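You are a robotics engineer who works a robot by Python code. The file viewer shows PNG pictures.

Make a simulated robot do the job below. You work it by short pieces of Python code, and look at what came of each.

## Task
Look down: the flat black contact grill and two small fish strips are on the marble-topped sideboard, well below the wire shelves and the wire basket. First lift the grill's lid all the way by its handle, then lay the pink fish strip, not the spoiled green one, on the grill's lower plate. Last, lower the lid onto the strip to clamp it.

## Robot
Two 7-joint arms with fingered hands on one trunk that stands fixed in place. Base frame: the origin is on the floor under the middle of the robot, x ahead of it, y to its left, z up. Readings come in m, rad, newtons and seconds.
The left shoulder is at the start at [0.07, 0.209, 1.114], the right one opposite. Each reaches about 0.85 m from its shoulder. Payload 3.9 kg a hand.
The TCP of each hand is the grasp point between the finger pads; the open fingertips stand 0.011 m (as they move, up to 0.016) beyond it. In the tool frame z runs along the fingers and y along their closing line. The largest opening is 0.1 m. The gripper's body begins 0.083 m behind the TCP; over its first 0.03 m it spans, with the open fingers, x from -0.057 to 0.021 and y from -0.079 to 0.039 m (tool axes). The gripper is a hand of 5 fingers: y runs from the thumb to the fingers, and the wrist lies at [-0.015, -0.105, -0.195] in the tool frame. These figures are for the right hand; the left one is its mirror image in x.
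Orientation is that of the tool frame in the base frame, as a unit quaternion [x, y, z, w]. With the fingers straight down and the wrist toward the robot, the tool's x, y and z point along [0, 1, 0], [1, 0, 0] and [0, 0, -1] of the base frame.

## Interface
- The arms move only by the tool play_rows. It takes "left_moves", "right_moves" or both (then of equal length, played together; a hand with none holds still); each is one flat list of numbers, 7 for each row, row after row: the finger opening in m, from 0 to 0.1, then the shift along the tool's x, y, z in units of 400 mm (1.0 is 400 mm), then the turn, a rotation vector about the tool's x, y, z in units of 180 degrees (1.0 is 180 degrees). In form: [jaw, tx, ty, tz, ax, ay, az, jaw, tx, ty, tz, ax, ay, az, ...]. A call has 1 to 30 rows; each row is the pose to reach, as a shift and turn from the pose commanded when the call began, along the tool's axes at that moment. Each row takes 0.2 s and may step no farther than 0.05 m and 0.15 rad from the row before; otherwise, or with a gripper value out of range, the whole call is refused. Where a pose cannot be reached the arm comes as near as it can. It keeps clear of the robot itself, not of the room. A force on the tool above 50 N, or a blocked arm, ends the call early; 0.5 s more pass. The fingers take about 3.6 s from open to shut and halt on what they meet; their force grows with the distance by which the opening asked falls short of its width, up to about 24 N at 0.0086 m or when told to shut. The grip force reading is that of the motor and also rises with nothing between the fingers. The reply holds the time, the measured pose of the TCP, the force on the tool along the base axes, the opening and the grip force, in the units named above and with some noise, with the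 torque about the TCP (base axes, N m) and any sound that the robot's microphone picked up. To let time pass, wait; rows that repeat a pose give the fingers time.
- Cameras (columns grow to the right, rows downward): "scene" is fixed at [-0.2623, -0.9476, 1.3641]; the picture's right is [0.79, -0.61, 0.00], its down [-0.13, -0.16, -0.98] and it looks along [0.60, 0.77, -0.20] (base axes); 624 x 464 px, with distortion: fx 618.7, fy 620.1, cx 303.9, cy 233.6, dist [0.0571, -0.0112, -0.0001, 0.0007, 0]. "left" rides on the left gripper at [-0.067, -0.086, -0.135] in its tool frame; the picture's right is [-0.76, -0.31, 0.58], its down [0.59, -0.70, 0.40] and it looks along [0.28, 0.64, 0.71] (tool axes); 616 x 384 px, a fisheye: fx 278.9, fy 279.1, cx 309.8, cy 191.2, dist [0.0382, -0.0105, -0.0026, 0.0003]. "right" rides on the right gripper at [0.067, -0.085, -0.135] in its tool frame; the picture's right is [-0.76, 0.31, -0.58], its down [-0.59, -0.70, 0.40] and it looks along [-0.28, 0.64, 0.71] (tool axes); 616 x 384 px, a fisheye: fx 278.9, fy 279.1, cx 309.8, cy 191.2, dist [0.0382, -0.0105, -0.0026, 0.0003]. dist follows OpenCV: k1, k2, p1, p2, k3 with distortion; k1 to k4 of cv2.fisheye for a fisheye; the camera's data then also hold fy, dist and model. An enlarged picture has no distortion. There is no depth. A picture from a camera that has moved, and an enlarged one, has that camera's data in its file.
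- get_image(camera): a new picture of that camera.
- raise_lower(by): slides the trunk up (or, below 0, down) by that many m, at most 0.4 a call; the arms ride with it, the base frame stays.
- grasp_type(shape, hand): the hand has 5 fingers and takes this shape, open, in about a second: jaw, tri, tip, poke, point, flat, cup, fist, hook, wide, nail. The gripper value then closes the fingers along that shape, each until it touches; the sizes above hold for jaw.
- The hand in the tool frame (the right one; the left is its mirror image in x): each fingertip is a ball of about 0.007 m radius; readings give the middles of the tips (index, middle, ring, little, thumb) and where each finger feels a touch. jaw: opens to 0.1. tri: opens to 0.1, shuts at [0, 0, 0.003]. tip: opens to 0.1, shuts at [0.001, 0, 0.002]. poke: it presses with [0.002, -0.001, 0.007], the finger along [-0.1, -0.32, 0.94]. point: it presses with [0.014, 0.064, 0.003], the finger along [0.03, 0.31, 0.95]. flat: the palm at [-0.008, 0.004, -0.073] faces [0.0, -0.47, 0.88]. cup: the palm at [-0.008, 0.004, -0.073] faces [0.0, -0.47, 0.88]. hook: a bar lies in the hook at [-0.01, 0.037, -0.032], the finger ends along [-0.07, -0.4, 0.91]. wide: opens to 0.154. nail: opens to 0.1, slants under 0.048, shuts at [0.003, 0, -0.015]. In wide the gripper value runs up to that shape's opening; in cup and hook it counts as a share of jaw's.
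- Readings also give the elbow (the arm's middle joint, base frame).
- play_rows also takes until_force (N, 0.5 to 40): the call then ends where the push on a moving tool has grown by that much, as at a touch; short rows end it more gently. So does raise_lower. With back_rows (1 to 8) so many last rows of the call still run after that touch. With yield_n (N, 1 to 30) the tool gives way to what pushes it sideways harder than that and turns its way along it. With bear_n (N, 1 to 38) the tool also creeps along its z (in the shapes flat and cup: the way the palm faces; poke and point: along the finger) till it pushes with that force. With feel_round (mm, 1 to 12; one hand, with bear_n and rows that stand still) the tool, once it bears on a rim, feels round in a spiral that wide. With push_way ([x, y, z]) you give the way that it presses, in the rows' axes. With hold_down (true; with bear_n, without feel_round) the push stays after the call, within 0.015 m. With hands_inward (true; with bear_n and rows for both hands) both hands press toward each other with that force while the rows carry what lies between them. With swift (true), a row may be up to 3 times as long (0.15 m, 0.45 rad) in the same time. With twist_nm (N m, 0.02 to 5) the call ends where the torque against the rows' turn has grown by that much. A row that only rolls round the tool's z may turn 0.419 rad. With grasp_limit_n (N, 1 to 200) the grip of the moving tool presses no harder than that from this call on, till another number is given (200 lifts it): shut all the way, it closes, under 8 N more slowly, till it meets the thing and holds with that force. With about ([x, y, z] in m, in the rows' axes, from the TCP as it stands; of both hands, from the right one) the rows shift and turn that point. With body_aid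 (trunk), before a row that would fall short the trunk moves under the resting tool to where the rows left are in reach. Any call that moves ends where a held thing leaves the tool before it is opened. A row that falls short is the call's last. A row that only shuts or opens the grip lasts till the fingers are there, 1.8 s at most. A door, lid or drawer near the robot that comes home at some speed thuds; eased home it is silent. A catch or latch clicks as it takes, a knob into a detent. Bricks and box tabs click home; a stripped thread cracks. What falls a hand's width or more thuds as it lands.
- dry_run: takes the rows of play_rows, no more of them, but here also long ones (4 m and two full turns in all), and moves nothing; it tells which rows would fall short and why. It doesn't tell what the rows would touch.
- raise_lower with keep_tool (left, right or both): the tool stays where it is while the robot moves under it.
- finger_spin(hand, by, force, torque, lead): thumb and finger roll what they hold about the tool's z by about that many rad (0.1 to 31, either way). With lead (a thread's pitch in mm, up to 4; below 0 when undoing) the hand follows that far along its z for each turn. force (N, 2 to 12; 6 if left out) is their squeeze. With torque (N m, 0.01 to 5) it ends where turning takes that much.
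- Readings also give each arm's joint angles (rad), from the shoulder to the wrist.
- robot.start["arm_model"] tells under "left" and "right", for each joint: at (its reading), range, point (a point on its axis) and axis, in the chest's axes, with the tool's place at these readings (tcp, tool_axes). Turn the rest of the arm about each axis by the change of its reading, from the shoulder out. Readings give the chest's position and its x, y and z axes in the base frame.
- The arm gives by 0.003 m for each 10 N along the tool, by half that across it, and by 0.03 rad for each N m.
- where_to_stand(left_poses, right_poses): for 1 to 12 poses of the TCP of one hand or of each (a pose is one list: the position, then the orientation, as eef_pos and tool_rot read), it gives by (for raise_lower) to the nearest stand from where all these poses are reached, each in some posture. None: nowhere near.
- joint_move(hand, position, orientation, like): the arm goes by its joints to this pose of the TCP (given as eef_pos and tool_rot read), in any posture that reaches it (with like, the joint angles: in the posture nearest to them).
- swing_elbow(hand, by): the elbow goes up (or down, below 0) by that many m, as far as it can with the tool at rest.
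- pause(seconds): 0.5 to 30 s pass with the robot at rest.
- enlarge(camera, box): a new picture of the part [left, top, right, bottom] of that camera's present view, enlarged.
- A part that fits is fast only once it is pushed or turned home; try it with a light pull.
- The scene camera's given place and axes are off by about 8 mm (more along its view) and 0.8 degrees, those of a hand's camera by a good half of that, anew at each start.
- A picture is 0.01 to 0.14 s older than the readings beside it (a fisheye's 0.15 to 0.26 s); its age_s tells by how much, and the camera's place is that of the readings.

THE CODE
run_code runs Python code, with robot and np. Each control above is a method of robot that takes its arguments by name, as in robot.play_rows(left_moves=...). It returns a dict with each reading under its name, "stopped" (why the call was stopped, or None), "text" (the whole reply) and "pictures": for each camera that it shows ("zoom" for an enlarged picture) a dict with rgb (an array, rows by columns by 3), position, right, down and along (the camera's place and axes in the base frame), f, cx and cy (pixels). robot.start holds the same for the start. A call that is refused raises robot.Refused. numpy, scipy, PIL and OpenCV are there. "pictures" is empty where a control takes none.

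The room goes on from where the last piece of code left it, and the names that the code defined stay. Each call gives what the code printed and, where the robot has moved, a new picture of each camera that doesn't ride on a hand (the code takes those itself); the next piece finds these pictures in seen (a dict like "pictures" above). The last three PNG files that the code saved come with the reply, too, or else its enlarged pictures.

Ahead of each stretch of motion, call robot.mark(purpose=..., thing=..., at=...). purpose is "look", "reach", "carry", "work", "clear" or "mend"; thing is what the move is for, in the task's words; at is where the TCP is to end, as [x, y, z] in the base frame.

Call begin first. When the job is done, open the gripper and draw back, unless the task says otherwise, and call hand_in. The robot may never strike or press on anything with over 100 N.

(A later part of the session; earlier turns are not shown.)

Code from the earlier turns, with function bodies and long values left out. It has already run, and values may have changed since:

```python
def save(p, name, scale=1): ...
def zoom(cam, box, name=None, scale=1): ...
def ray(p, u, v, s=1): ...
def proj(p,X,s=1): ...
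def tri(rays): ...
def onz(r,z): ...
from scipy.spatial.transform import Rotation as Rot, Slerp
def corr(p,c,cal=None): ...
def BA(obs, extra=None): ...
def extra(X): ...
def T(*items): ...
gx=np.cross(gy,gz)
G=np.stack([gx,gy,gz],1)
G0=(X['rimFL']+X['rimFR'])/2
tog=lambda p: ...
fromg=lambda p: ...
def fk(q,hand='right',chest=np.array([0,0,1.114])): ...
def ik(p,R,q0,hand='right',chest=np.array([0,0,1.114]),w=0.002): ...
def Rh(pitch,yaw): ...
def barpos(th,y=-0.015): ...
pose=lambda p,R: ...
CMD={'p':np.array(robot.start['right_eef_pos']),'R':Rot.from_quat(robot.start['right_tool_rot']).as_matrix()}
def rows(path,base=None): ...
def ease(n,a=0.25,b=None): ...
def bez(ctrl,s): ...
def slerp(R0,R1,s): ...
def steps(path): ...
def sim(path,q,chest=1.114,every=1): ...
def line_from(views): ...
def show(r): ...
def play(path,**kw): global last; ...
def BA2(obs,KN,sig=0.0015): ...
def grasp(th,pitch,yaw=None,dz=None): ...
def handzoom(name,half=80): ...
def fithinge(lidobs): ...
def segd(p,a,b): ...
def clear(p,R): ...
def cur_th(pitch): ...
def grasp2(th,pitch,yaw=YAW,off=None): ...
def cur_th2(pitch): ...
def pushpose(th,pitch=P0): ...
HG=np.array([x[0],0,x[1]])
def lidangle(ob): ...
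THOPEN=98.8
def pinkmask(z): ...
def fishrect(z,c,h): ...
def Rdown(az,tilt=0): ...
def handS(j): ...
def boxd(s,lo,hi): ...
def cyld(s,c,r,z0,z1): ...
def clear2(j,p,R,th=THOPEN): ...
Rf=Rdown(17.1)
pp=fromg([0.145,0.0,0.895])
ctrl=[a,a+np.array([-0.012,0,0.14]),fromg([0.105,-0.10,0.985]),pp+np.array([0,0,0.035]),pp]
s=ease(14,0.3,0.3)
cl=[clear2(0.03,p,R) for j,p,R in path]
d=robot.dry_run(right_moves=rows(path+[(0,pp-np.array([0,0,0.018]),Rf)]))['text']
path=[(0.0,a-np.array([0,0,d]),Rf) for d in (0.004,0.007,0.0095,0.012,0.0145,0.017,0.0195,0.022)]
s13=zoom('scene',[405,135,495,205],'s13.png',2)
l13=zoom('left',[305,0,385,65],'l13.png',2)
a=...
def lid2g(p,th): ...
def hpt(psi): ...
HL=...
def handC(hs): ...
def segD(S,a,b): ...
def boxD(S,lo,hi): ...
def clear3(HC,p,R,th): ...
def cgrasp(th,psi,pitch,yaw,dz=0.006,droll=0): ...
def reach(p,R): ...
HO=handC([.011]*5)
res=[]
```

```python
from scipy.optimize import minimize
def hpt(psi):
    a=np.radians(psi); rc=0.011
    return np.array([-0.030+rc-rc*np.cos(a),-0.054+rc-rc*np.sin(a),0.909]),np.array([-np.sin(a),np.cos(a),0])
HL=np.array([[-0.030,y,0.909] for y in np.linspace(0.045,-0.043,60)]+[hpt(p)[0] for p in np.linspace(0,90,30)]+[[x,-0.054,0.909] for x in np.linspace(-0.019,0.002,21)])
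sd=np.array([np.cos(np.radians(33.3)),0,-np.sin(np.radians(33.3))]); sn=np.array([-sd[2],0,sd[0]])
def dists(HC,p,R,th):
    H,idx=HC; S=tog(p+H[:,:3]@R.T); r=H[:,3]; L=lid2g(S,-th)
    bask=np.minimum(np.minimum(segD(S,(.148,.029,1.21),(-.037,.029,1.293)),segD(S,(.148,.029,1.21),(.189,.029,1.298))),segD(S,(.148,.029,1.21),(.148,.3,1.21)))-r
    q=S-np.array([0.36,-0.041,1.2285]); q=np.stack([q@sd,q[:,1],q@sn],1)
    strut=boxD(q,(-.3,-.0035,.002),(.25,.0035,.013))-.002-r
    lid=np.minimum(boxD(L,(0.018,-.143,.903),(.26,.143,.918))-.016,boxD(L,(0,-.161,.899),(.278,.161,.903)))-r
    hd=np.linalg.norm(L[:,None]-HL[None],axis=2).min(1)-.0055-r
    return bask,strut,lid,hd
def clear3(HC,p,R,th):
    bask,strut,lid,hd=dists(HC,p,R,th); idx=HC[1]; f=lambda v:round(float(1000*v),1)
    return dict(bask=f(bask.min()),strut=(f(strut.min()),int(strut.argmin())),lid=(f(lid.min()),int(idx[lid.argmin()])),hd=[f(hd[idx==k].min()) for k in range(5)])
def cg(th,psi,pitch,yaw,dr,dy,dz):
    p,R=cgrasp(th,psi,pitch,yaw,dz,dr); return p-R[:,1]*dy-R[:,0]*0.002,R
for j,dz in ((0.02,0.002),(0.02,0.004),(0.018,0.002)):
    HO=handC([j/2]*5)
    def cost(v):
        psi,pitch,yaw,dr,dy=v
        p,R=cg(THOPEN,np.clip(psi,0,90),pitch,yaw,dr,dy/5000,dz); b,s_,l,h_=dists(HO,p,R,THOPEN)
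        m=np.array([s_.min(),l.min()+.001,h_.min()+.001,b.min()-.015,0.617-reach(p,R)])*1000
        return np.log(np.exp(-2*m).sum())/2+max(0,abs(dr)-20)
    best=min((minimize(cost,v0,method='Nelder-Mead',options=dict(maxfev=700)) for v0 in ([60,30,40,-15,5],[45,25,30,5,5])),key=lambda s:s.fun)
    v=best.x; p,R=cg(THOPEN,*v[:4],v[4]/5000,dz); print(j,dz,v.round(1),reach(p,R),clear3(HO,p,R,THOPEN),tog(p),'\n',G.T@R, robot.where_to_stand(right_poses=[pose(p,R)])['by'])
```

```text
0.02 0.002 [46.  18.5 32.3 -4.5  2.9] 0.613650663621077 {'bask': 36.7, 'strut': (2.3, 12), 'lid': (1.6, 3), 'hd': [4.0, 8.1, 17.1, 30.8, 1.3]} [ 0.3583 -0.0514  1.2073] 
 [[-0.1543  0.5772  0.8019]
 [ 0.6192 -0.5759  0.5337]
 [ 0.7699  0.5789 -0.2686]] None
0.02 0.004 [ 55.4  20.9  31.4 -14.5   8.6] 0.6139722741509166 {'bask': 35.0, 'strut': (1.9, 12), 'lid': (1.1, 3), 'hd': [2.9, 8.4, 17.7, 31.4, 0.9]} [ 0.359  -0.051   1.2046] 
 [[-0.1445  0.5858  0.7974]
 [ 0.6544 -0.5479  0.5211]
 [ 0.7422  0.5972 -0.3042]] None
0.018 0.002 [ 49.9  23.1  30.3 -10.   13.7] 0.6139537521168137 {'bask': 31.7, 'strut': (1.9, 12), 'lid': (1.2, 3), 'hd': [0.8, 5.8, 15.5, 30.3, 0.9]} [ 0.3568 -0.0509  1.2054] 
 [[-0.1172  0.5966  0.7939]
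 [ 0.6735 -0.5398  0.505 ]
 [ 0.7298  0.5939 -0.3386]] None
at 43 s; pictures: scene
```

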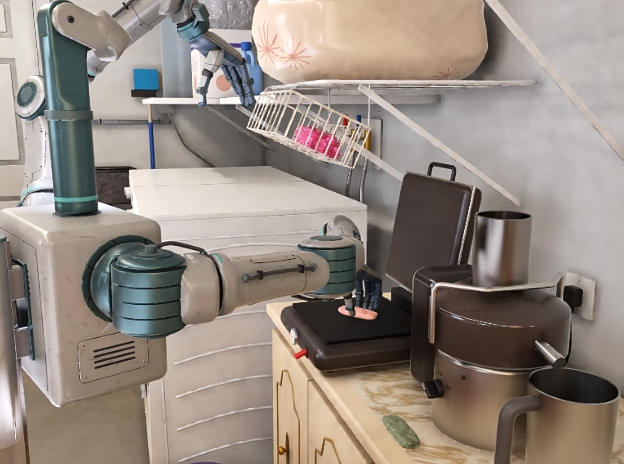

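```python
JO=0.05; GAP=0.004; HC0=0.0035
HO=handC([JO/2]*5); HCl=handC([HC0,HC0,0.01,0.02,HC0])
def two(v,dz):
    psi,pitch,yaw,dr=v[:4]
    pc,R=cg(THOPEN,np.clip(psi,0,90),pitch,yaw,dr,0,dz)
    po=pc+R[:,1]*(JO/2-HC0-GAP)+R[:,0]*v[4]/5000
    return pc,po,R
SOL={}
for dz in (0.002,0.005):
    def cost(v):
        pc,po,R=two(v,dz); b,s_,l,h_=dists(HO,po,R,THOPEN); b2,s2,l2,h2=dists(HCl,pc,R,THOPEN)
        m=np.array([s_.min()-.002,s2.min()-.002,l.min()+.001,l2.min()+.002,h_.min()+.003,b.min()-.015,0.620-reach(po,R),0.620-reach(pc,R)])*1000
        return np.log(np.exp(-2*m).sum())/2+max(0,abs(v[3])-15)+max(0,abs(v[4])-20)
    best=min((minimize(cost,v0,method='Nelder-Mead',options=dict(maxfev=600)) for v0 in ([65,25,35,-10,5],[55,15,30,5,-5])),key=lambda s:s.fun)
    v=best.x; pc,po,R=two(v,dz); SOL[dz]=v
    print(dz,v.round(1),reach(po,R),reach(pc,R),'\n',clear3(HO,po,R,THOPEN),'\n',clear3(HCl,pc,R,THOPEN),tog(po),tog(pc),'\n',G.T@R)
    mid=fromg([0.17,-0.09,1.05])
    print(robot.dry_run(right_moves=rows([(JO,mid,slerp(CMD['R'],R,[0.5])[0]),(JO,po-R[:,2]*0.05,R),(JO,po,R),(JO,pc,R)]))['text'])
```

```text
0.002 [ 65.7  34.1  43.6 -15.   20. ] 0.6161789636664169 0.6064930852405043 
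 {'bask': 82.8, 'strut': (16.6, 12), 'lid': (8.2, 4), 'hd': [36.1, 37.8, 42.9, 53.7, 0.9]} 
 {'bask': 76.2, 'strut': (5.1, 12), 'lid': (1.6, 3), 'hd': [-2.1, 3.2, 16.8, 38.2, -4.6]} [ 0.3711 -0.0593  1.214 ] [ 0.3575 -0.0533  1.204 ] 
 [[-0.0699  0.797   0.5999]
 [ 0.5507 -0.4706  0.6894]
 [ 0.8318  0.3785 -0.4061]]
every row is in reach
right fingertips at the last pose, as now bent (base frame): [[0.885, -0.067, 1.214], [0.882, -0.075, 1.2], [0.876, -0.084, 1.186], [0.864, -0.095, 1.178], [0.861, -0.043, 1.197]]
0.005 [ 66.5  34.7  44.2 -15.    2.9] 0.6173046676442863 0.6088850543623138 
 {'bask': 85.1, 'strut': (15.5, 12), 'lid': (4.5, 4), 'hd': [36.2, 39.1, 44.5, 55.1, -0.7]} 
 {'bask': 76.3, 'strut': (4.3, 12), 'lid': (0.8, 3), 'hd': [-1.4, 4.1, 16.6, 37.2, -3.6]} [ 0.3732 -0.0591  1.2096] [ 0.3592 -0.0512  1.2027] 
 [[-0.065   0.8053  0.5893]
 [ 0.5436 -0.4666  0.6977]
 [ 0.8368  0.3657 -0.4075]]
every row is in reach
right fingertips at the last pose, as now bent (base frame): [[0.888, -0.065, 1.213], [0.885, -0.073, 1.198], [0.879, -0.082, 1.184], [0.866, -0.093, 1.177], [0.863, -0.042, 1.196]]
at 43 s; pictures: scene
```

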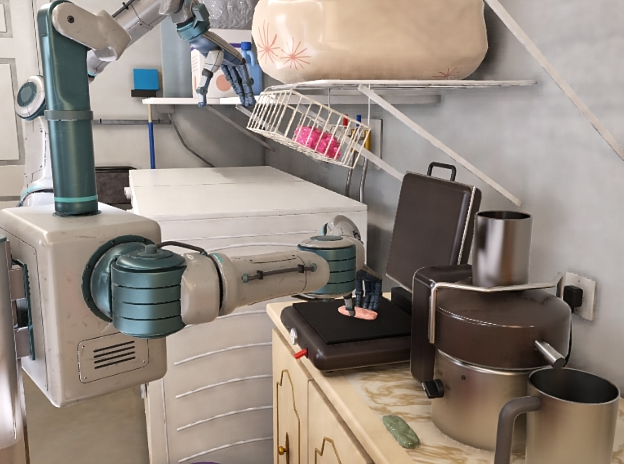

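```python
def hs(s):
    # s: arc length along the handle, 0 at the top of the right corner, <0 toward the leg, >0 along the bar
    rc=0.011
    if s>=0: return np.array([-0.030,-0.043+s,0.909])
    if s>=-rc*np.pi/2: return hpt(np.degrees(-s/rc))[0]
    return np.array([-0.019-(s+rc*np.pi/2),-0.054,0.909])
def hpose(th,s,R,dz,dy=0,dx=0.003): return fromg(lid2g(hs(s),th))-R@np.array([dx,dy,-dz])
_,_,Rc=two([66,34,42,-16,0],0.003)
S0=-0.0155
Re=Rh(38,25)
print('entry')
JO=0.044
po=hpose(THOPEN,S0,Rc,0.004,-0.004)
for b in (0.06,0.045,0.03,0.02,0.01,0):
    p=po-b*(G@np.array([0.45,0.80,-0.40])); print(b,tog(p),round(reach(p,Rc),3),clear3(handC([JO/2]*5),p,Rc,THOPEN))
print('pull')
def pull(u):
    th=THOPEN+(79-THOPEN)*u
    w=np.clip((u-0.15)/0.75,0,1); w=w*w*(3-2*w)
    R=slerp(Rc,Re,[w])[0]
    s=np.interp(u,[0,0.2,0.6,0.8,1],[S0,S0+0.001,-0.003,0.010,0.024])
    return th,hpose(th,s,R,0.004+0.003*min(1,2*u)),R
for u in np.linspace(0,1,11):
    th,p,R=pull(u); print(round(th,1),tog(p),clear3(handC([0.007]*5),p,R,th))
print('lower')
def lower(th):
    R=Rh(np.interp(th,[0,20,79],[15,15,38]),25)
    return hpose(th,0.024,R,0.007),R
for th in (79,72,65,58,50,40,30,20,10,0):
    p,R=lower(th); print(th,tog(p),clear3(handC([0.002]*5),p,R,th))
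```

```text
entry
0.06 [ 0.3345 -0.1028  1.2261] 0.566 {'bask': 123.1, 'strut': (49.2, 64), 'lid': (17.5, 3), 'hd': [54.3, 57.0, 65.9, 83.8, 41.7]}
0.045 [ 0.3412 -0.0908  1.2201] 0.577 {'bask': 109.9, 'strut': (42.2, 64), 'lid': (14.3, 3), 'hd': [41.6, 44.8, 54.0, 71.8, 28.6]}
0.03 [ 0.348  -0.0788  1.2141] 0.588 {'bask': 97.1, 'strut': (33.1, 12), 'lid': (9.7, 3), 'hd': [30.5, 34.2, 43.7, 60.8, 16.6]}
0.02 [ 0.3525 -0.0708  1.2101] 0.595 {'bask': 88.8, 'strut': (25.1, 12), 'lid': (7.6, 3), 'hd': [24.6, 28.6, 38.1, 54.2, 10.1]}
0.01 [ 0.357  -0.0628  1.2061] 0.602 {'bask': 80.8, 'strut': (17.1, 12), 'lid': (2.9, 4), 'hd': [20.6, 25.0, 33.8, 48.3, 6.2]}
0 [ 0.3615 -0.0548  1.2021] 0.609 {'bask': 73.0, 'strut': (9.1, 12), 'lid': (-3.0, 4), 'hd': [18.9, 23.7, 31.2, 43.4, 6.5]}
pull
98.8 [ 0.3583 -0.0529  1.2005] {'bask': 71.0, 'strut': (5.7, 12), 'lid': (-8.9, 3), 'hd': [0.9, 7.3, 15.2, 29.5, -2.3]}
96.8 [ 0.348  -0.0524  1.2027] {'bask': 70.4, 'strut': (8.6, 12), 'lid': (-9.3, 3), 'hd': [1.3, 7.2, 14.7, 28.8, -1.9]}
94.8 [ 0.3377 -0.0519  1.2045] {'bask': 70.6, 'strut': (12.0, 12), 'lid': (-9.3, 3), 'hd': [1.7, 7.2, 14.3, 28.4, -1.5]}
92.9 [ 0.3274 -0.0507  1.2081] {'bask': 69.0, 'strut': (13.4, 11), 'lid': (-4.7, 3), 'hd': [2.2, 7.1, 14.2, 28.4, -1.0]}
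90.9 [ 0.3171 -0.049   1.211 ] {'bask': 67.0, 'strut': (14.5, 9), 'lid': (1.6, 3), 'hd': [2.6, 7.2, 14.5, 28.9, -0.5]}
88.9 [ 0.3066 -0.0469  1.213 ] {'bask': 65.8, 'strut': (14.1, 6), 'lid': (6.0, 4), 'hd': [2.9, 7.2, 14.7, 28.9, -0.3]}
86.9 [ 0.2957 -0.0448  1.2143] {'bask': 55.5, 'strut': (12.9, 4), 'lid': (6.3, 4), 'hd': [3.0, 7.2, 14.4, 28.2, 0.1]}
84.9 [ 0.2847 -0.0388  1.2146] {'bask': 44.4, 'strut': (14.3, 3), 'lid': (6.2, 4), 'hd': [2.9, 6.5, 12.2, 24.0, 3.0]}
83.0 [ 0.2737 -0.0326  1.2141] {'bask': 36.4, 'strut': (18.2, 17), 'lid': (6.0, 4), 'hd': [2.6, 6.3, 10.5, 20.0, 3.0]}
81.0 [ 0.2626 -0.0258  1.2131] {'bask': 29.5, 'strut': (22.7, 17), 'lid': (6.0, 4), 'hd': [2.5, 6.5, 9.0, 15.8, 3.0]}
79.0 [ 0.2515 -0.0188  1.2116] {'bask': 23.3, 'strut': (29.3, 15), 'lid': (6.0, 4), 'hd': [2.5, 6.5, 8.0, 12.1, 3.0]}
lower
79 [ 0.2515 -0.0188  1.2116] {'bask': 23.3, 'strut': (30.4, 14), 'lid': (10.1, 4), 'hd': [-2.1, 2.6, 4.2, 8.2, -1.5]}
72 [ 0.213  -0.0188  1.2035] {'bask': 36.9, 'strut': (60.2, 14), 'lid': (9.8, 4), 'hd': [-2.1, 2.6, 4.2, 7.7, -1.5]}
65 [ 0.1758 -0.0188  1.1909] {'bask': 42.3, 'strut': (93.3, 16), 'lid': (9.7, 4), 'hd': [-2.1, 2.6, 4.1, 7.1, -1.5]}
58 [ 0.1404 -0.0188  1.1738] {'bask': 42.2, 'strut': (128.3, 17), 'lid': (9.8, 4), 'hd': [-2.1, 2.6, 4.0, 6.5, -1.5]}
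50 [ 0.1029 -0.0188  1.1491] {'bask': 63.4, 'strut': (171.0, 17), 'lid': (9.9, 4), 'hd': [-2.1, 2.6, 3.8, 5.8, -1.5]}
40 [ 0.0615 -0.0188  1.1112] {'bask': 106.9, 'strut': (227.2, 17), 'lid': (8.8, 2), 'hd': [-2.1, 2.6, 3.6, 4.8, -1.5]}
30 [ 0.0274 -0.0188  1.0668] {'bask': 158.0, 'strut': (285.1, 17), 'lid': (7.1, 2), 'hd': [-2.1, 2.6, 3.2, 3.8, -1.5]}
20 [ 0.0015 -0.0188  1.0171] {'bask': 211.9, 'strut': (343.0, 17), 'lid': (5.7, 2), 'hd': [-2.1, 2.6, 2.0, 2.6, -1.5]}
10 [-0.0154 -0.0188  0.9631] {'bask': 265.8, 'strut': (397.4, 17), 'lid': (4.1, 2), 'hd': [-2.1, 2.6, -0.2, 0.6, -1.5]}
0 [-0.0226 -0.0188  0.907 ] {'bask': 318.5, 'strut': (448.2, 17), 'lid': (3.2, 2), 'hd': [-2.1, 2.6, -2.3, -1.4, -1.5]}
at 43 s; pictures: none, as the robot has not moved
```

```python
Rlid=G@Rot.from_euler('y',THOPEN,degrees=True).as_matrix(); nup=Rlid[:,2]
HLw=fromg(lid2g(HL,THOPEN))
def hookeval(v,j):
    R=Rc@Rot.from_rotvec(v[3:6]/30).as_matrix(); HC=HCs[j]; H,idx=HC
    p=fromg([0.358,-0.053,1.203])+v[:3]/500
    b,s_,l,h_=dists(HC,p,R,THOPEN); pe=p+nup*0.004; b2,s2,l2,h2=dists(HC,pe,R,THOPEN)
    k=10 # a point on the index's last link, ~8 mm from its tip
    c=p+R@H[k,:3]; d=c-HLw; i=np.argmin(np.linalg.norm(d,axis=1)); n=d[i]/np.linalg.norm(d[i])
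    m=np.array([min(s_.min(),s2.min())-.002,min(l.min(),l2.min()),min(h_[idx>1].min(),h2[idx>1].min()),b2.min()-.02,0.620-reach(pe,R)])*1000
    return p,R,m,h_[k]*1000,h_[idx<2].min()*1000,n@nup
HCs={j:handC([j/2]*5) for j in (0.022,0.03,0.04)}
HK={}
for j in HCs:
    def cost(v):
        p,R,m,hk,hm,nn=hookeval(v,j)
        return np.log(np.exp(-1.5*m).sum())/1.5+0.5*hk**2+0.5*min(0,hm)**2+300*min(0,nn-0.72)**2
    best=min((minimize(cost,v0,method='BFGS',options=dict(maxiter=60,eps=1e-3)) for v0 in (np.zeros(6),np.array([1,0,-1,0,3,-6.]))),key=lambda s:s.fun)
    p,R,m,hk,hm,nn=hookeval(best.x,j); HK[j]=(p,R)
    print(j,tog(p),m.round(1),round(hk,1),round(hm,1),round(nn,2),clear3(HCs[j],p,R,THOPEN),'\n',G.T@R)
    print(robot.dry_run(right_moves=rows([(j,mid,slerp(CMD['R'],R,[0.5])[0]),(j,p+nup*0.004-R[:,2]*0.04,R),(j,p+nup*0.004,R)]))['text'].split('\n')[0])
```

```text
0.022 [ 0.3523 -0.0537  1.2014] [ 0.6  0.3  1.2 92.2  1.5] 0.7 -0.8 0.72 {'bask': 111.8, 'strut': (4.1, 11), 'lid': (0.3, 3), 'hd': [-0.8, 5.7, 15.5, 32.2, 5.0]} 
 [[-0.1746  0.9226  0.3439]
 [ 0.627  -0.1652  0.7613]
 [ 0.7592  0.3486 -0.5496]]
every row is in reach
0.03 [ 0.3486 -0.0552  1.1992] [ 1.8  1.4  7.5 99.8  2.5] 0.7 -0.7 0.71 {'bask': 119.4, 'strut': (5.2, 12), 'lid': (1.4, 3), 'hd': [-0.7, 6.5, 17.0, 34.1, 11.4]} 
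 [[-0.2039  0.9303  0.3049]
 [ 0.6264 -0.1153  0.7709]
 [ 0.7524  0.3481 -0.5592]]
every row is in reach
0.04 [ 0.3442 -0.0574  1.1961] [  3.5   2.9  15.6 104.4   4. ] 0.6 -0.7 0.71 {'bask': 124.1, 'strut': (6.9, 12), 'lid': (2.9, 3), 'hd': [-0.7, 7.7, 19.1, 36.7, 19.6]} 
 [[-0.236   0.9315  0.2767]
 [ 0.6429 -0.0638  0.7633]
 [ 0.7287  0.358  -0.5839]]
every row is in reach
at 43 s; pictures: scene
```

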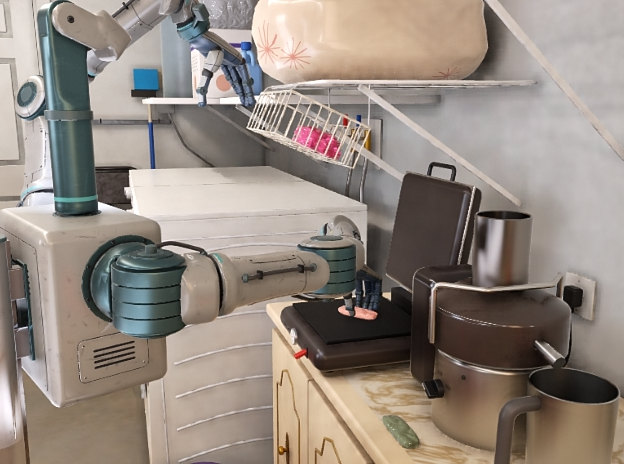

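```python
HCs={j:handC([j/2]*5) for j in (0.04,0.052,0.065,0.08)}
for j in HCs:
    def cost(v):
        p,R,m,hk,hm,nn=hookeval(v,j)
        return np.log(np.exp(-1.5*m).sum())/1.5+0.5*hk**2+0.5*min(0,hm)**2+600*min(0,nn-0.64)**2
    sols=[minimize(cost,v0,method='BFGS',options=dict(maxiter=80,eps=1e-3)) for v0 in (np.array([-8,0,-5,0,3,-6.]),np.array([-10,0,-10,0,0,-20.]))]
    best=min(sols,key=lambda s:s.fun)
    p,R,m,hk,hm,nn=hookeval(best.x,j); HK[j]=(p,R)
    print(j,[round(s.fun,1) for s in sols],tog(p),m.round(1),round(hk,1),round(hm,1),round(nn,2),clear3(HCs[j],p,R,THOPEN),'\n',G.T@R, '\n',tog(p+HCs[j][0][12::13][:5,:3]@R.T))
    print(robot.dry_run(right_moves=rows([(j,mid,slerp(CMD['R'],R,[0.5])[0]),(j,p+nup*0.004-R[:,2]*0.04,R),(j,p+nup*0.004,R)]))['text'].split('\n')[0])
```

```text
0.04 [np.float64(-2.4), np.float64(-2.4)] [ 0.3436 -0.0576  1.1967] [ 3.9  3.2 15.9 87.6  4.2] 0.6 -0.8 0.64 {'bask': 107.5, 'strut': (7.3, 12), 'lid': (3.2, 3), 'hd': [-0.8, 7.7, 19.8, 37.7, 19.8]} 
 [[-0.1957  0.9233  0.3305]
 [ 0.7025 -0.1031  0.7042]
 [ 0.6842  0.37   -0.6284]] 
 [[ 0.3683 -0.0541  1.209 ]
 [ 0.372  -0.0653  1.1967]
 [ 0.3741 -0.0794  1.1876]
 [ 0.3748 -0.0992  1.1856]
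 [ 0.3195 -0.0531  1.1852]]
every row is in reach
0.052 [np.float64(-5.9), np.float64(-5.8)] [ 0.3394 -0.0637  1.1903] [ 7.3  6.5 24.9 96.6  7.6] 0.5 -0.6 0.63 {'bask': 116.5, 'strut': (10.6, 12), 'lid': (6.5, 2), 'hd': [-0.6, 11.1, 24.9, 43.4, 30.3]} 
 [[-0.3053  0.8994  0.3127]
 [ 0.7464  0.0221  0.6651]
 [ 0.5913  0.4365 -0.6781]] 
 [[ 0.3682 -0.0565  1.2062]
 [ 0.3737 -0.0685  1.1954]
 [ 0.3777 -0.0831  1.1881]
 [ 0.3803 -0.103   1.1882]
 [ 0.3105 -0.0627  1.1742]]
every row is in reach
0.065 [np.float64(-10.4), np.float64(-7.3)] [ 0.3362 -0.0708  1.1816] [11.4 10.6 30.8 75.8 12. ] 0.0 0.0 0.63 {'bask': 95.9, 'strut': (14.6, 10), 'lid': (10.6, 2), 'hd': [0.0, 15.5, 30.8, 48.5, 44.2]} 
 [[-0.3395  0.8441  0.415 ]
 [ 0.8719  0.1169  0.4755]
 [ 0.3529  0.5233 -0.7756]] 
 [[ 0.3688 -0.0595  1.2021]
 [ 0.375  -0.0739  1.1953]
 [ 0.3791 -0.0899  1.1922]
 [ 0.3809 -0.1092  1.1975]
 [ 0.3039 -0.0742  1.159 ]]
every row is in reach
0.08 [np.float64(-13.0), np.float64(-10.8)] [ 0.3342 -0.0793  1.1745] [13.5 13.5 34.  70.2 18.5] 0.3 0.1 0.64 {'bask': 90.4, 'strut': (16.2, 6), 'lid': (13.5, 0), 'hd': [0.1, 17.4, 34.0, 50.5, 61.1]} 
 [[-0.3803  0.7777  0.5005]
 [ 0.9154  0.2393  0.3237]
 [ 0.132   0.5813 -0.8029]] 
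 [[ 0.37   -0.0616  1.2002]
 [ 0.3769 -0.0768  1.1971]
 [ 0.3814 -0.093   1.1977]
 [ 0.3826 -0.1108  1.2069]
 [ 0.2989 -0.0897  1.1451]]
every row is in reach
at 43 s; pictures: scene
```

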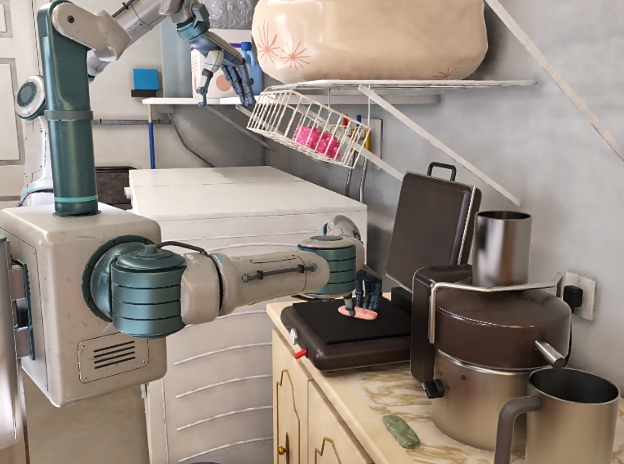

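```python
from scipy.optimize import brentq
JO=0.062
Rk=Rh(58,30); Re=Rh(38,26)
def hook(th,s,R,j,dz=0.008,dx=0.006):
    HC=handC([j/2]*5)
    f=lambda dy:dists(HC,hpose(th,s,R,dz,dy,dx),R,th)[3][HC[1]<2].min()
    dy=brentq(f,j/2-0.015,j/2+0.006)
    return hpose(th,s,R,dz,dy,dx)
S0=-0.0105
pk=hook(THOPEN,S0,Rk,JO,0.007,0.008); HC=handC([JO/2]*5)
print(tog(pk),reach(pk+nup*.005,Rk),clear3(HC,pk,Rk,THOPEN),'\n',tog(pk+HC[0][12::13][:5,:3]@Rk.T))
c=pk+Rk@HC[0][10,:3]; d=c-HLw; i=np.argmin(np.linalg.norm(d,axis=1)); print('normal in lid axes',d[i]/np.linalg.norm(d[i])@Rlid)
ent=[(-0.035,-0.024,0.014),(-0.015,-0.022,0.010),(0.001,-0.017,0.005),(0.005,-0.008,0.001),(0.004,-0.001,0)]
for e in ent: print(e,round(reach(pk+G@e,Rk),3),clear3(HC,pk+G@np.array(e),Rk,THOPEN))
def pull(u):
    th=THOPEN+(78-THOPEN)*u
    w=np.clip((u-0.1)/0.9,0,1); w=w*w*(3-2*w)
    R=slerp(Rk,Re,[w])[0]
    s=np.interp(u,[0,0.2,0.6,1],[S0,S0+0.002,0.004,0.026])
    j=np.interp(u,[0,0.05,1],[JO,JO,0.014])
    return th,j,hook(th,s,R,j,0.007,0.008-0.002*u),R
for u in np.linspace(0,1,11):
    th,j,p,R=pull(u); print(round(th,1),round(j,3),tog(p),clear3(handC([j/2]*5),p,R,th))
a=CMD['p'].copy(); Ra=CMD['R'].copy()
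rel=[(0.030,a+[0,0,0.0003],Ra),(0.036,a+[0,0,0.0008],Ra),(0.042,a+[0,0,0.0015],Ra),(0.048,a+[0,0,0.003],Ra)]
pe=pk+G@np.array(ent[0]); n=14; s=ease(n,0.25,0.25)
ctrl=[rel[-1][1],a+[0,0,0.10],fromg([0.20,-0.11,1.13]),pe+G@np.array([-0.05,-0.003,0.005]),pe]
up=list(zip(np.minimum(JO,0.048+0.005*np.arange(1,n+1)),bez(ctrl,s),slerp(Ra,Rk,(s-0.08)/0.8)))
for j,p,R in up: print(tog(p),clear2(j,p,R))
allp=up+[(JO,pk+G@np.array(e),Rk) for e in ent[1:]]+[pull(u)[1:] for u in (0.2,0.5,1)]+[(0,*lower(t)) for t in (65,50,35,20,10,0)]
print(steps(rel+up),robot.dry_run(right_moves=rows(allp))['text'])
```

```text
[ 0.3416 -0.0554  1.1881] 0.6157944137613869 {'bask': 73.5, 'strut': (1.4, 10), 'lid': (9.2, 4), 'hd': [0.0, 10.9, 23.6, 39.3, 31.6]} 
 [[ 0.3737 -0.0487  1.2086]
 [ 0.3786 -0.0629  1.2007]
 [ 0.3814 -0.079   1.1962]
 [ 0.3815 -0.0986  1.1999]
 [ 0.3106 -0.0542  1.1661]]
normal in lid axes [-0.3802 -0.2327  0.8951]
(-0.035, -0.024, 0.014) 0.575 {'bask': 104.1, 'strut': (24.3, 12), 'lid': (17.4, 2), 'hd': [17.3, 23.6, 37.3, 57.5, 67.3]}
(-0.015, -0.022, 0.01) 0.591 {'bask': 97.3, 'strut': (18.9, 12), 'lid': (18.5, 2), 'hd': [8.0, 19.6, 35.3, 55.3, 48.1]}
(0.001, -0.017, 0.005) 0.605 {'bask': 90.5, 'strut': (12.7, 12), 'lid': (8.9, 4), 'hd': [10.3, 22.4, 36.9, 54.8, 32.4]}
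(0.005, -0.008, 0.001) 0.612 {'bask': 81.4, 'strut': (4.9, 12), 'lid': (4.4, 4), 'hd': [7.8, 19.6, 32.6, 48.7, 27.4]}
(0.004, -0.001, 0) 0.615 {'bask': 74.4, 'strut': (0.5, 11), 'lid': (5.2, 4), 'hd': [3.7, 14.8, 27.1, 42.2, 27.9]}
98.8 0.062 [ 0.3416 -0.0554  1.1881] {'bask': 73.5, 'strut': (1.4, 10), 'lid': (9.2, 4), 'hd': [0.0, 10.9, 23.6, 39.3, 31.6]}
96.7 0.059 [ 0.331  -0.0546  1.1915] {'bask': 73.7, 'strut': (3.8, 9), 'lid': (9.4, 4), 'hd': [-0.0, 10.2, 22.5, 38.3, 30.1]}
94.6 0.054 [ 0.3214 -0.0538  1.1949] {'bask': 74.5, 'strut': (5.4, 6), 'lid': (7.0, 4), 'hd': [-0.0, 9.6, 21.4, 37.3, 26.1]}
92.6 0.049 [ 0.3121 -0.0511  1.1987] {'bask': 74.0, 'strut': (5.2, 5), 'lid': (4.4, 4), 'hd': [-0.0, 8.4, 19.2, 34.7, 21.6]}
90.5 0.044 [ 0.3028 -0.0481  1.2015] {'bask': 73.5, 'strut': (5.6, 4), 'lid': (1.8, 4), 'hd': [-0.0, 7.2, 17.1, 32.0, 17.5]}
88.4 0.039 [ 0.2937 -0.0449  1.2033] {'bask': 66.0, 'strut': (8.8, 4), 'lid': (-0.6, 4), 'hd': [0.0, 6.3, 15.1, 29.2, 14.0]}
86.3 0.034 [ 0.2844 -0.0417  1.2046] {'bask': 56.5, 'strut': (14.1, 3), 'lid': (-2.1, 4), 'hd': [-0.0, 5.5, 13.3, 26.5, 11.5]}
84.2 0.029 [ 0.275  -0.0362  1.2058] {'bask': 46.4, 'strut': (19.6, 2), 'lid': (-2.2, 4), 'hd': [0.0, 4.6, 10.7, 22.0, 12.0]}
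82.2 0.024 [ 0.2652 -0.0306  1.2067] {'bask': 38.4, 'strut': (24.2, 17), 'lid': (-3.0, 4), 'hd': [0.0, 4.3, 8.5, 17.8, 14.3]}
80.1 0.019 [ 0.2553 -0.025   1.2073] {'bask': 32.6, 'strut': (30.1, 17), 'lid': (-0.4, 4), 'hd': [0.0, 4.3, 7.0, 13.9, 10.9]}
78.0 0.014 [ 0.2451 -0.0193  1.2075] {'bask': 28.1, 'strut': (36.4, 16), 'lid': (3.0, 4), 'hd': [-0.0, 4.5, 6.2, 10.6, 6.3]}
[ 0.147  -0.0016  0.8916] {'bask': 114, 'strut': 213, 'pulp': 106, 'juic': 187, 'grill': 10, 'lid': 77}
[ 0.1478 -0.0032  0.9073] {'bask': 103, 'strut': 200, 'pulp': 109, 'juic': 188, 'grill': 26, 'lid': 75}
[ 0.1507 -0.0084  0.9329] {'bask': 97, 'strut': 185, 'pulp': 114, 'juic': 187, 'grill': 51, 'lid': 75}
[ 0.1568 -0.0184  0.9665] {'bask': 101, 'strut': 174, 'pulp': 107, 'juic': 184, 'grill': 82, 'lid': 75}
[ 0.1654 -0.0305  1.0002] {'bask': 110, 'strut': 166, 'pulp': 106, 'juic': 182, 'grill': 112, 'lid': 73}
[ 0.1758 -0.043   1.0334] {'bask': 100, 'strut': 160, 'pulp': 107, 'juic': 177, 'grill': 143, 'lid': 70}
[ 0.188  -0.0551  1.066 ] {'bask': 95, 'strut': 152, 'pulp': 114, 'juic': 176, 'grill': 173, 'lid': 65}
[ 0.2024 -0.0661  1.0981] {'bask': 94, 'strut': 125, 'pulp': 124, 'juic': 178, 'grill': 203, 'lid': 58}
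[ 0.2192 -0.0752  1.1296] {'bask': 97, 'strut': 100, 'pulp': 135, 'juic': 178, 'grill': 232, 'lid': 49}
[ 0.2395 -0.0814  1.1598] {'bask': 102, 'strut': 74, 'pulp': 151, 'juic': 174, 'grill': 261, 'lid': 36}
[ 0.2637 -0.0833  1.1856] {'bask': 106, 'strut': 52, 'pulp': 169, 'juic': 171, 'grill': 285, 'lid': 19}
[ 0.2861 -0.0815  1.1992] {'bask': 112, 'strut': 36, 'pulp': 180, 'juic': 168, 'grill': 299, 'lid': 12}
[ 0.3014 -0.0798  1.2023] {'bask': 106, 'strut': 27, 'pulp': 184, 'juic': 164, 'grill': 302, 'lid': 16}
[ 0.3066 -0.0794  1.2021] {'bask': 104, 'strut': 25, 'pulp': 184, 'juic': 162, 'grill': 302, 'lid': 17}
(np.float64(0.0368800746415026), 0.10766115262978729) every row is in reach
right fingertips at the last pose, as now bent (base frame): [[0.537, 0.12, 0.926], [0.537, 0.103, 0.923], [0.535, 0.086, 0.92], [0.523, 0.072, 0.92], [0.525, 0.118, 0.891]]
at 43 s; pictures: scene
```

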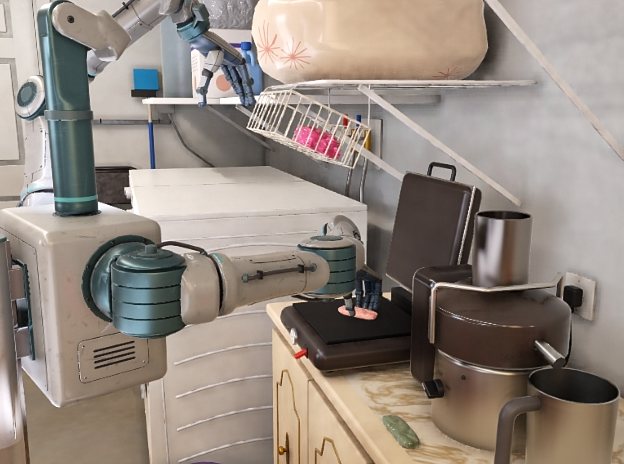

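```python
Rk=Rh(58,30)@Rot.from_euler('z',5,degrees=True).as_matrix(); Re=Rh(26,26); print(G.T@Rk)
def hook2(th,R,j,tx,ty):
    # index tip at (tx,ty) in the lid's axes, pad resting on the handle
    HC=handC([j/2]*5); tip=HC[0][12,:3]
    P_=lambda tz:fromg(lid2g([tx,ty,tz],th))-R@tip
    f=lambda tz:dists(HC,P_(tz),R,th)[3][HC[1]<2].min()
    return P_(brentq(f,0.912,0.945))
TX,TY=-0.0165,-0.057
pk=hook2(THOPEN,Rk,JO,TX,TY); HC=handC([JO/2]*5)
print(tog(pk),reach(pk+nup*.005,Rk),clear3(HC,pk,Rk,THOPEN),'\n',tog(pk+HC[0][12::13][:5,:3]@Rk.T))
def normal(p,R,j,th):
    HC=handC([j/2]*5); h_=dists(HC,p,R,th)[3]; k=np.argmin(np.where(HC[1]<2,h_,9)); d=lid2g(tog(p+R@HC[0][k,:3]),-th)-HL; i=np.argmin(np.linalg.norm(d,axis=1)); return int(k),(d[i]/np.linalg.norm(d[i])).round(2)
ent=[(-0.035,-0.018,0.020),(-0.015,-0.017,0.014),(0.001,-0.013,0.007),(0.005,-0.006,0.002),(0.003,0,0)]
for e in ent: print(e,round(reach(pk+G@e,Rk),3),clear3(HC,pk+G@np.array(e),Rk,THOPEN))
def pull(u):
    th=THOPEN+(77-THOPEN)*u
    w=np.clip((u-0.1)/0.8,0,1); w=w*w*(3-2*w)
    R=slerp(Rk,Re,[w])[0]
    j=np.interp(u,[0,0.15,1],[JO,JO,0.016])
    return th,j,hook2(th,R,j,np.interp(u,[0,.2,.6,1],[TX,TX-.001,-0.027,-0.032]),np.interp(u,[0,.25,.6,1],[TY,TY+.002,-0.040,-0.012])),R
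for u in np.linspace(0,1,11):
    th,j,p,R=pull(u); print(round(th,1),round(j,3),tog(p),clear3(handC([j/2]*5),p,R,th),normal(p,R,j,th))
pe=pk+G@np.array(ent[0]); n=13; s=ease(n,0.25,0.25)
ctrl=[rel[-1][1],a+[0,0,0.10],fromg([0.19,-0.11,1.14]),pe+G@np.array([-0.055,-0.003,0.012]),pe]
up=list(zip(np.minimum(JO,0.048+0.005*np.arange(1,n+1)),bez(ctrl,s),slerp(Ra,Rk,(s-0.08)/0.8)))
print([clear2(j,p,R)['lid'] for j,p,R in up])
allp=up+[(JO,pk+G@np.array(e),Rk) for e in ent[1:]]+[pull(u)[1:] for u in (0.2,0.5,1)]
print(steps(rel+up),robot.dry_run(right_moves=rows(allp))['text'])
```

```text
[[-0.19    0.8679  0.4589]
 [ 0.8627 -0.0755  0.5   ]
 [ 0.4686  0.4909 -0.7344]]
[ 0.3387 -0.0608  1.1785] 0.6106562019304322 {'bask': 71.9, 'strut': (14.3, 10), 'lid': (3.0, 2), 'hd': [0.0, 14.8, 28.2, 45.2, 38.3]} 
 [[ 0.372  -0.057   1.1978]
 [ 0.3756 -0.0712  1.1891]
 [ 0.3772 -0.0872  1.1839]
 [ 0.3761 -0.1069  1.1868]
 [ 0.3069 -0.0567  1.158 ]]
(-0.035, -0.018, 0.02) 0.575 {'bask': 97.4, 'strut': (29.1, 12), 'lid': (10.8, 2), 'hd': [17.9, 25.6, 39.8, 60.0, 70.0]}
(-0.015, -0.017, 0.014) 0.589 {'bask': 90.9, 'strut': (24.9, 12), 'lid': (9.6, 2), 'hd': [8.3, 21.6, 37.7, 57.7, 51.2]}
(0.001, -0.013, 0.007) 0.603 {'bask': 84.9, 'strut': (19.9, 12), 'lid': (9.0, 2), 'hd': [10.6, 24.4, 39.2, 57.3, 37.0]}
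(0.005, -0.006, 0.002) 0.608 {'bask': 77.8, 'strut': (15.4, 12), 'lid': (6.9, 4), 'hd': [8.0, 22.3, 35.8, 52.6, 33.7]}
(0.003, 0, 0) 0.609 {'bask': 71.8, 'strut': (13.1, 10), 'lid': (5.2, 2), 'hd': [2.3, 16.9, 30.0, 46.4, 35.7]}
98.8 0.062 [ 0.3387 -0.0608  1.1785] {'bask': 71.9, 'strut': (14.3, 10), 'lid': (3.0, 2), 'hd': [0.0, 14.8, 28.2, 45.2, 38.3]} (9, array([-0.2 , -0.67,  0.71]))
96.6 0.062 [ 0.3274 -0.06    1.1818] {'bask': 72.1, 'strut': (16.0, 7), 'lid': (3.0, 2), 'hd': [0.0, 14.2, 27.3, 44.3, 38.1]} (9, array([-0.22, -0.63,  0.75]))
94.4 0.059 [ 0.3175 -0.0594  1.1844] {'bask': 73.1, 'strut': (17.7, 5), 'lid': (3.5, 2), 'hd': [0.0, 13.8, 26.7, 43.7, 35.1]} (9, array([-0.24, -0.58,  0.78]))
92.3 0.054 [ 0.3102 -0.0573  1.1881] {'bask': 72.5, 'strut': (17.3, 4), 'lid': (5.1, 4), 'hd': [-0.0, 12.9, 25.6, 41.9, 27.6]} (9, array([-0.3 , -0.45,  0.84]))
90.1 0.048 [ 0.3039 -0.0535  1.1912] {'bask': 66.9, 'strut': (16.7, 4), 'lid': (-3.1, 4), 'hd': [0.0, 11.8, 24.1, 39.2, 19.3]} (8, array([-0.51, -0.43,  0.75]))
87.9 0.043 [ 0.2969 -0.0498  1.1942] {'bask': 57.7, 'strut': (18.5, 4), 'lid': (-11.0, 4), 'hd': [0.0, 10.9, 22.4, 36.4, 11.9]} (8, array([-0.58, -0.25,  0.78]))
85.7 0.038 [ 0.2884 -0.046   1.1974] {'bask': 53.4, 'strut': (22.9, 4), 'lid': (-16.0, 4), 'hd': [0.0, 9.6, 20.1, 33.2, 6.3]} (8, array([-0.67, -0.12,  0.73]))
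83.5 0.032 [ 0.2789 -0.0394  1.1998] {'bask': 51.5, 'strut': (27.5, 17), 'lid': (-15.2, 4), 'hd': [-0.0, 7.3, 16.0, 27.9, 5.3]} (8, array([-0.75, -0.06,  0.66]))
81.4 0.027 [ 0.2677 -0.0326  1.2022] {'bask': 52.0, 'strut': (31.5, 17), 'lid': (-10.3, 4), 'hd': [0.0, 5.7, 12.1, 22.3, 8.4]} (9, array([-0.64,  0.03,  0.77]))
79.2 0.021 [ 0.2547 -0.0257  1.2043] {'bask': 51.0, 'strut': (37.5, 17), 'lid': (-5.0, 4), 'hd': [0.0, 5.0, 8.6, 16.6, 13.8]} (9, array([-0.76,  0.  ,  0.64]))
77.0 0.016 [ 0.2417 -0.0187  1.2062] {'bask': 48.4, 'strut': (44.4, 17), 'lid': (0.6, 4), 'hd': [-0.0, 4.7, 6.5, 11.6, 8.6]} (10, array([-0.66, -0.03,  0.75]))
[77, 75, 76, 77, 76, 74, 69, 61, 49, 30, 11, 10, 10]
(np.float64(0.03993870643821037), 0.12246311228017699) every row is in reach
right fingertips at the last pose, as now bent (base frame): [[0.786, 0.021, 1.224], [0.786, 0.005, 1.219], [0.783, -0.012, 1.216], [0.772, -0.027, 1.216], [0.768, 0.022, 1.191]]
at 43 s; pictures: scene
```

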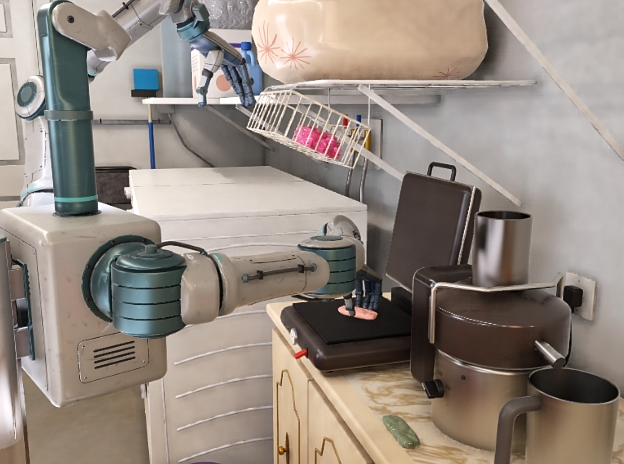

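```python
TX,TY=-0.019,-0.057; Re=Rh(42,27)
pk=hook2(THOPEN,Rk,JO,TX,TY)
def pull(u):
    th=THOPEN+(77-THOPEN)*u
    w=np.clip((u-0.4)/0.6,0,1); w=w*w*(3-2*w)
    R=slerp(Rk,Re,[w])[0]
    j=np.interp(u,[0,0.85,1],[JO,0.016,0.014])
    return th,j,hook2(th,R,j,np.interp(u,[0,.2,.6,1],[TX,TX-.0015,-0.027,-0.031]),np.interp(u,[0,.3,.6,1],[TY,TY+.002,-0.043,-0.016])),R
for e in ent: print(e,round(reach(pk+G@e,Rk),3),clear3(HC,pk+G@np.array(e),Rk,THOPEN))
for u in np.linspace(0,1,11):
    th,j,p,R=pull(u); print(round(th,1),round(j,3),tog(p),clear3(handC([j/2]*5),p,R,th),normal(p,R,j,th))
pe=pk+G@np.array(ent[0])
ctrl=[rel[-1][1],a+[0,0,0.10],fromg([0.185,-0.11,1.15]),pe+G@np.array([-0.06,-0.003,0.014]),pe]
up=list(zip(np.minimum(JO,0.048+0.005*np.arange(1,n+1)),bez(ctrl,s),slerp(Ra,Rk,(s-0.08)/0.8)))
print([clear2(j,p,R)['lid'] for j,p,R in up])
robot.mark(purpose='clear',thing="the pink fish strip",at=list(map(float,rel[-1][1])))
r=play(rel)
if not r['stopped'] and r['right_gripper_width']>0.042:
    robot.mark(purpose='reach',thing="the grill lid's handle",at=list(map(float,pk)))
    r=play(up)
s14=zoom('scene',[380,115,500,215],'s14.png',2)
r14=handzoom('r14.png',100)
s15=zoom('scene',[280,250,420,360],'s15.png',2)
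```

```text
(-0.035, -0.018, 0.02) 0.575 {'bask': 97.9, 'strut': (28.0, 12), 'lid': (13.4, 2), 'hd': [19.3, 26.2, 40.1, 60.2, 70.5]}
(-0.015, -0.017, 0.014) 0.59 {'bask': 91.2, 'strut': (23.9, 12), 'lid': (12.1, 2), 'hd': [9.1, 21.6, 37.6, 57.6, 51.4]}
(0.001, -0.013, 0.007) 0.603 {'bask': 85.0, 'strut': (19.0, 12), 'lid': (10.8, 2), 'hd': [10.4, 23.8, 38.7, 57.0, 36.7]}
(0.005, -0.006, 0.002) 0.608 {'bask': 77.8, 'strut': (14.2, 12), 'lid': (7.9, 4), 'hd': [7.9, 21.6, 35.2, 52.2, 33.1]}
(0.003, 0, 0) 0.609 {'bask': 71.8, 'strut': (11.8, 11), 'lid': (6.6, 2), 'hd': [2.2, 16.2, 29.4, 46.0, 35.0]}
98.8 0.062 [ 0.3382 -0.0608  1.1811] {'bask': 71.9, 'strut': (13.0, 10), 'lid': (4.6, 2), 'hd': [-0.0, 14.1, 27.6, 44.8, 37.7]} (9, array([-0.31, -0.7 ,  0.64]))
96.6 0.057 [ 0.3284 -0.0603  1.186 ] {'bask': 72.5, 'strut': (14.8, 7), 'lid': (4.5, 2), 'hd': [-0.0, 13.2, 26.5, 43.9, 32.7]} (10, array([-0.22, -0.51,  0.83]))
94.4 0.051 [ 0.3187 -0.0599  1.1904] {'bask': 74.2, 'strut': (16.1, 6), 'lid': (4.6, 2), 'hd': [0.0, 12.3, 25.5, 42.9, 27.9]} (10, array([-0.26, -0.48,  0.84]))
92.3 0.046 [ 0.3085 -0.0594  1.1951] {'bask': 77.2, 'strut': (17.3, 5), 'lid': (5.3, 2), 'hd': [-0.0, 11.0, 24.2, 41.9, 23.4]} (10, array([-0.32, -0.47,  0.82]))
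90.1 0.04 [ 0.2995 -0.0556  1.1994] {'bask': 77.7, 'strut': (15.5, 4), 'lid': (4.5, 4), 'hd': [-0.0, 9.0, 21.0, 38.3, 18.3]} (10, array([-0.29, -0.31,  0.91]))
87.9 0.035 [ 0.29   -0.052   1.2028] {'bask': 79.3, 'strut': (15.0, 4), 'lid': (3.5, 4), 'hd': [0.0, 7.2, 17.9, 34.7, 14.1]} (10, array([-0.3 , -0.19,  0.94]))
85.7 0.03 [ 0.2806 -0.0484  1.2052] {'bask': 73.9, 'strut': (16.9, 4), 'lid': (2.6, 4), 'hd': [0.0, 6.1, 15.4, 31.3, 10.0]} (10, array([-0.35, -0.09,  0.93]))
83.5 0.024 [ 0.2711 -0.0422  1.2065] {'bask': 59.8, 'strut': (19.2, 2), 'lid': (0.8, 4), 'hd': [-0.0, 5.0, 11.8, 25.8, 8.3]} (10, array([-0.42,  0.02,  0.91]))
81.4 0.019 [ 0.2612 -0.0359  1.2078] {'bask': 47.7, 'strut': (22.9, 0), 'lid': (1.1, 4), 'hd': [-0.0, 4.5, 9.2, 20.6, 9.7]} (10, array([-0.5 , -0.02,  0.87]))
79.2 0.015 [ 0.2502 -0.0294  1.2083] {'bask': 38.8, 'strut': (29.2, 0), 'lid': (3.5, 4), 'hd': [-0.0, 4.4, 7.5, 15.9, 7.1]} (11, array([-0.29,  0.06,  0.95]))
77.0 0.014 [ 0.238  -0.0227  1.2079] {'bask': 32.3, 'strut': (36.9, 0), 'lid': (5.6, 4), 'hd': [0.0, 4.3, 6.4, 11.7, 5.2]} (11, array([-0.37,  0.  ,  0.93]))
[77, 75, 76, 78, 78, 77, 73, 65, 53, 33, 15, 12, 12]
stopped None clock 44.8
pos [0.6922 0.0689 0.8857] g [ 0.1471 -0.0011  0.8857] err [ 0.0003  0.0003 -0.0006] roterr [0. 0. 0.]
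F g [ 0.093   0.0368 -0.1   ]
left_eef_pos: [0.4067, 0.1466, 1.3578]
left_ft_force: [-0.3, 0.3, 0.2]
right_tool_rot: [0.593, 0.805, 0.0, 0.001]
right_ft_force: [0.1, 0.0, -0.1]
right_ft_torque: [-0.03, 0.0, -0.01]
right_gripper_width: 0.0473
right_gripper_force: 0.1
right_shape: jaw
right_fingertips: [[0.0057, 0.0299, 0.0039], [-0.0112, 0.0307, 0.0043], [-0.0274, 0.0325, 0.0006], [-0.0425, 0.033, -0.0126], [0.0004, -0.0309, 0.0024]]
right_joint angles: [1.548, 0.133, 1.506, 1.018, 0.86, 1.15, -2.733]
right_elbow: [0.3587, -0.2177, 1.1037]
right joints allow a turn about the tool's z of: [0.873, -0.175]
trunk travel left (down, up): [-0.757, 0.083]
chest position: [-0.0006, 0.0005, 1.1132]
stopped None clock 47.9
pos [ 0.8071 -0.0609  1.2014] g [ 0.3017 -0.0796  1.2014] err [-0.0016 -0.0002  0.0003] roterr [ 0.0031  0.003  -0.0011]
F g [0.3372 0.7787 0.1   ]
left_eef_pos: [0.4067, 0.1464, 1.3578]
left_ft_force: [1.6, 0.6, 0.6]
right_tool_rot: [0.752, 0.55, 0.359, 0.063]
right_ft_force: [0.6, 0.6, 0.1]
right_ft_torque: [0.01, 0.0, 0.04]
right_gripper_width: 0.0631
right_gripper_force: 0.0
right_shape: jaw
right_fingertips: [[0.0057, 0.0381, 0.0038], [-0.0109, 0.0389, 0.004], [-0.0278, 0.0393, -0.0003], [-0.0421, 0.0389, -0.0141], [0.0002, -0.039, 0.0036]]
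right_joint angles: [1.812, 0.351, 1.698, 1.038, 0.473, 1.068, -2.009]
right_elbow: [0.3426, -0.2808, 1.184]
right joints allow a turn about the tool's z of: [0.698, -0.698]
trunk travel left (down, up): [-0.757, 0.083]
chest position: [-0.0005, -0.0007, 1.1152]
at 48 s; pictures: scene, s14.png, r14.png, s15.png
```

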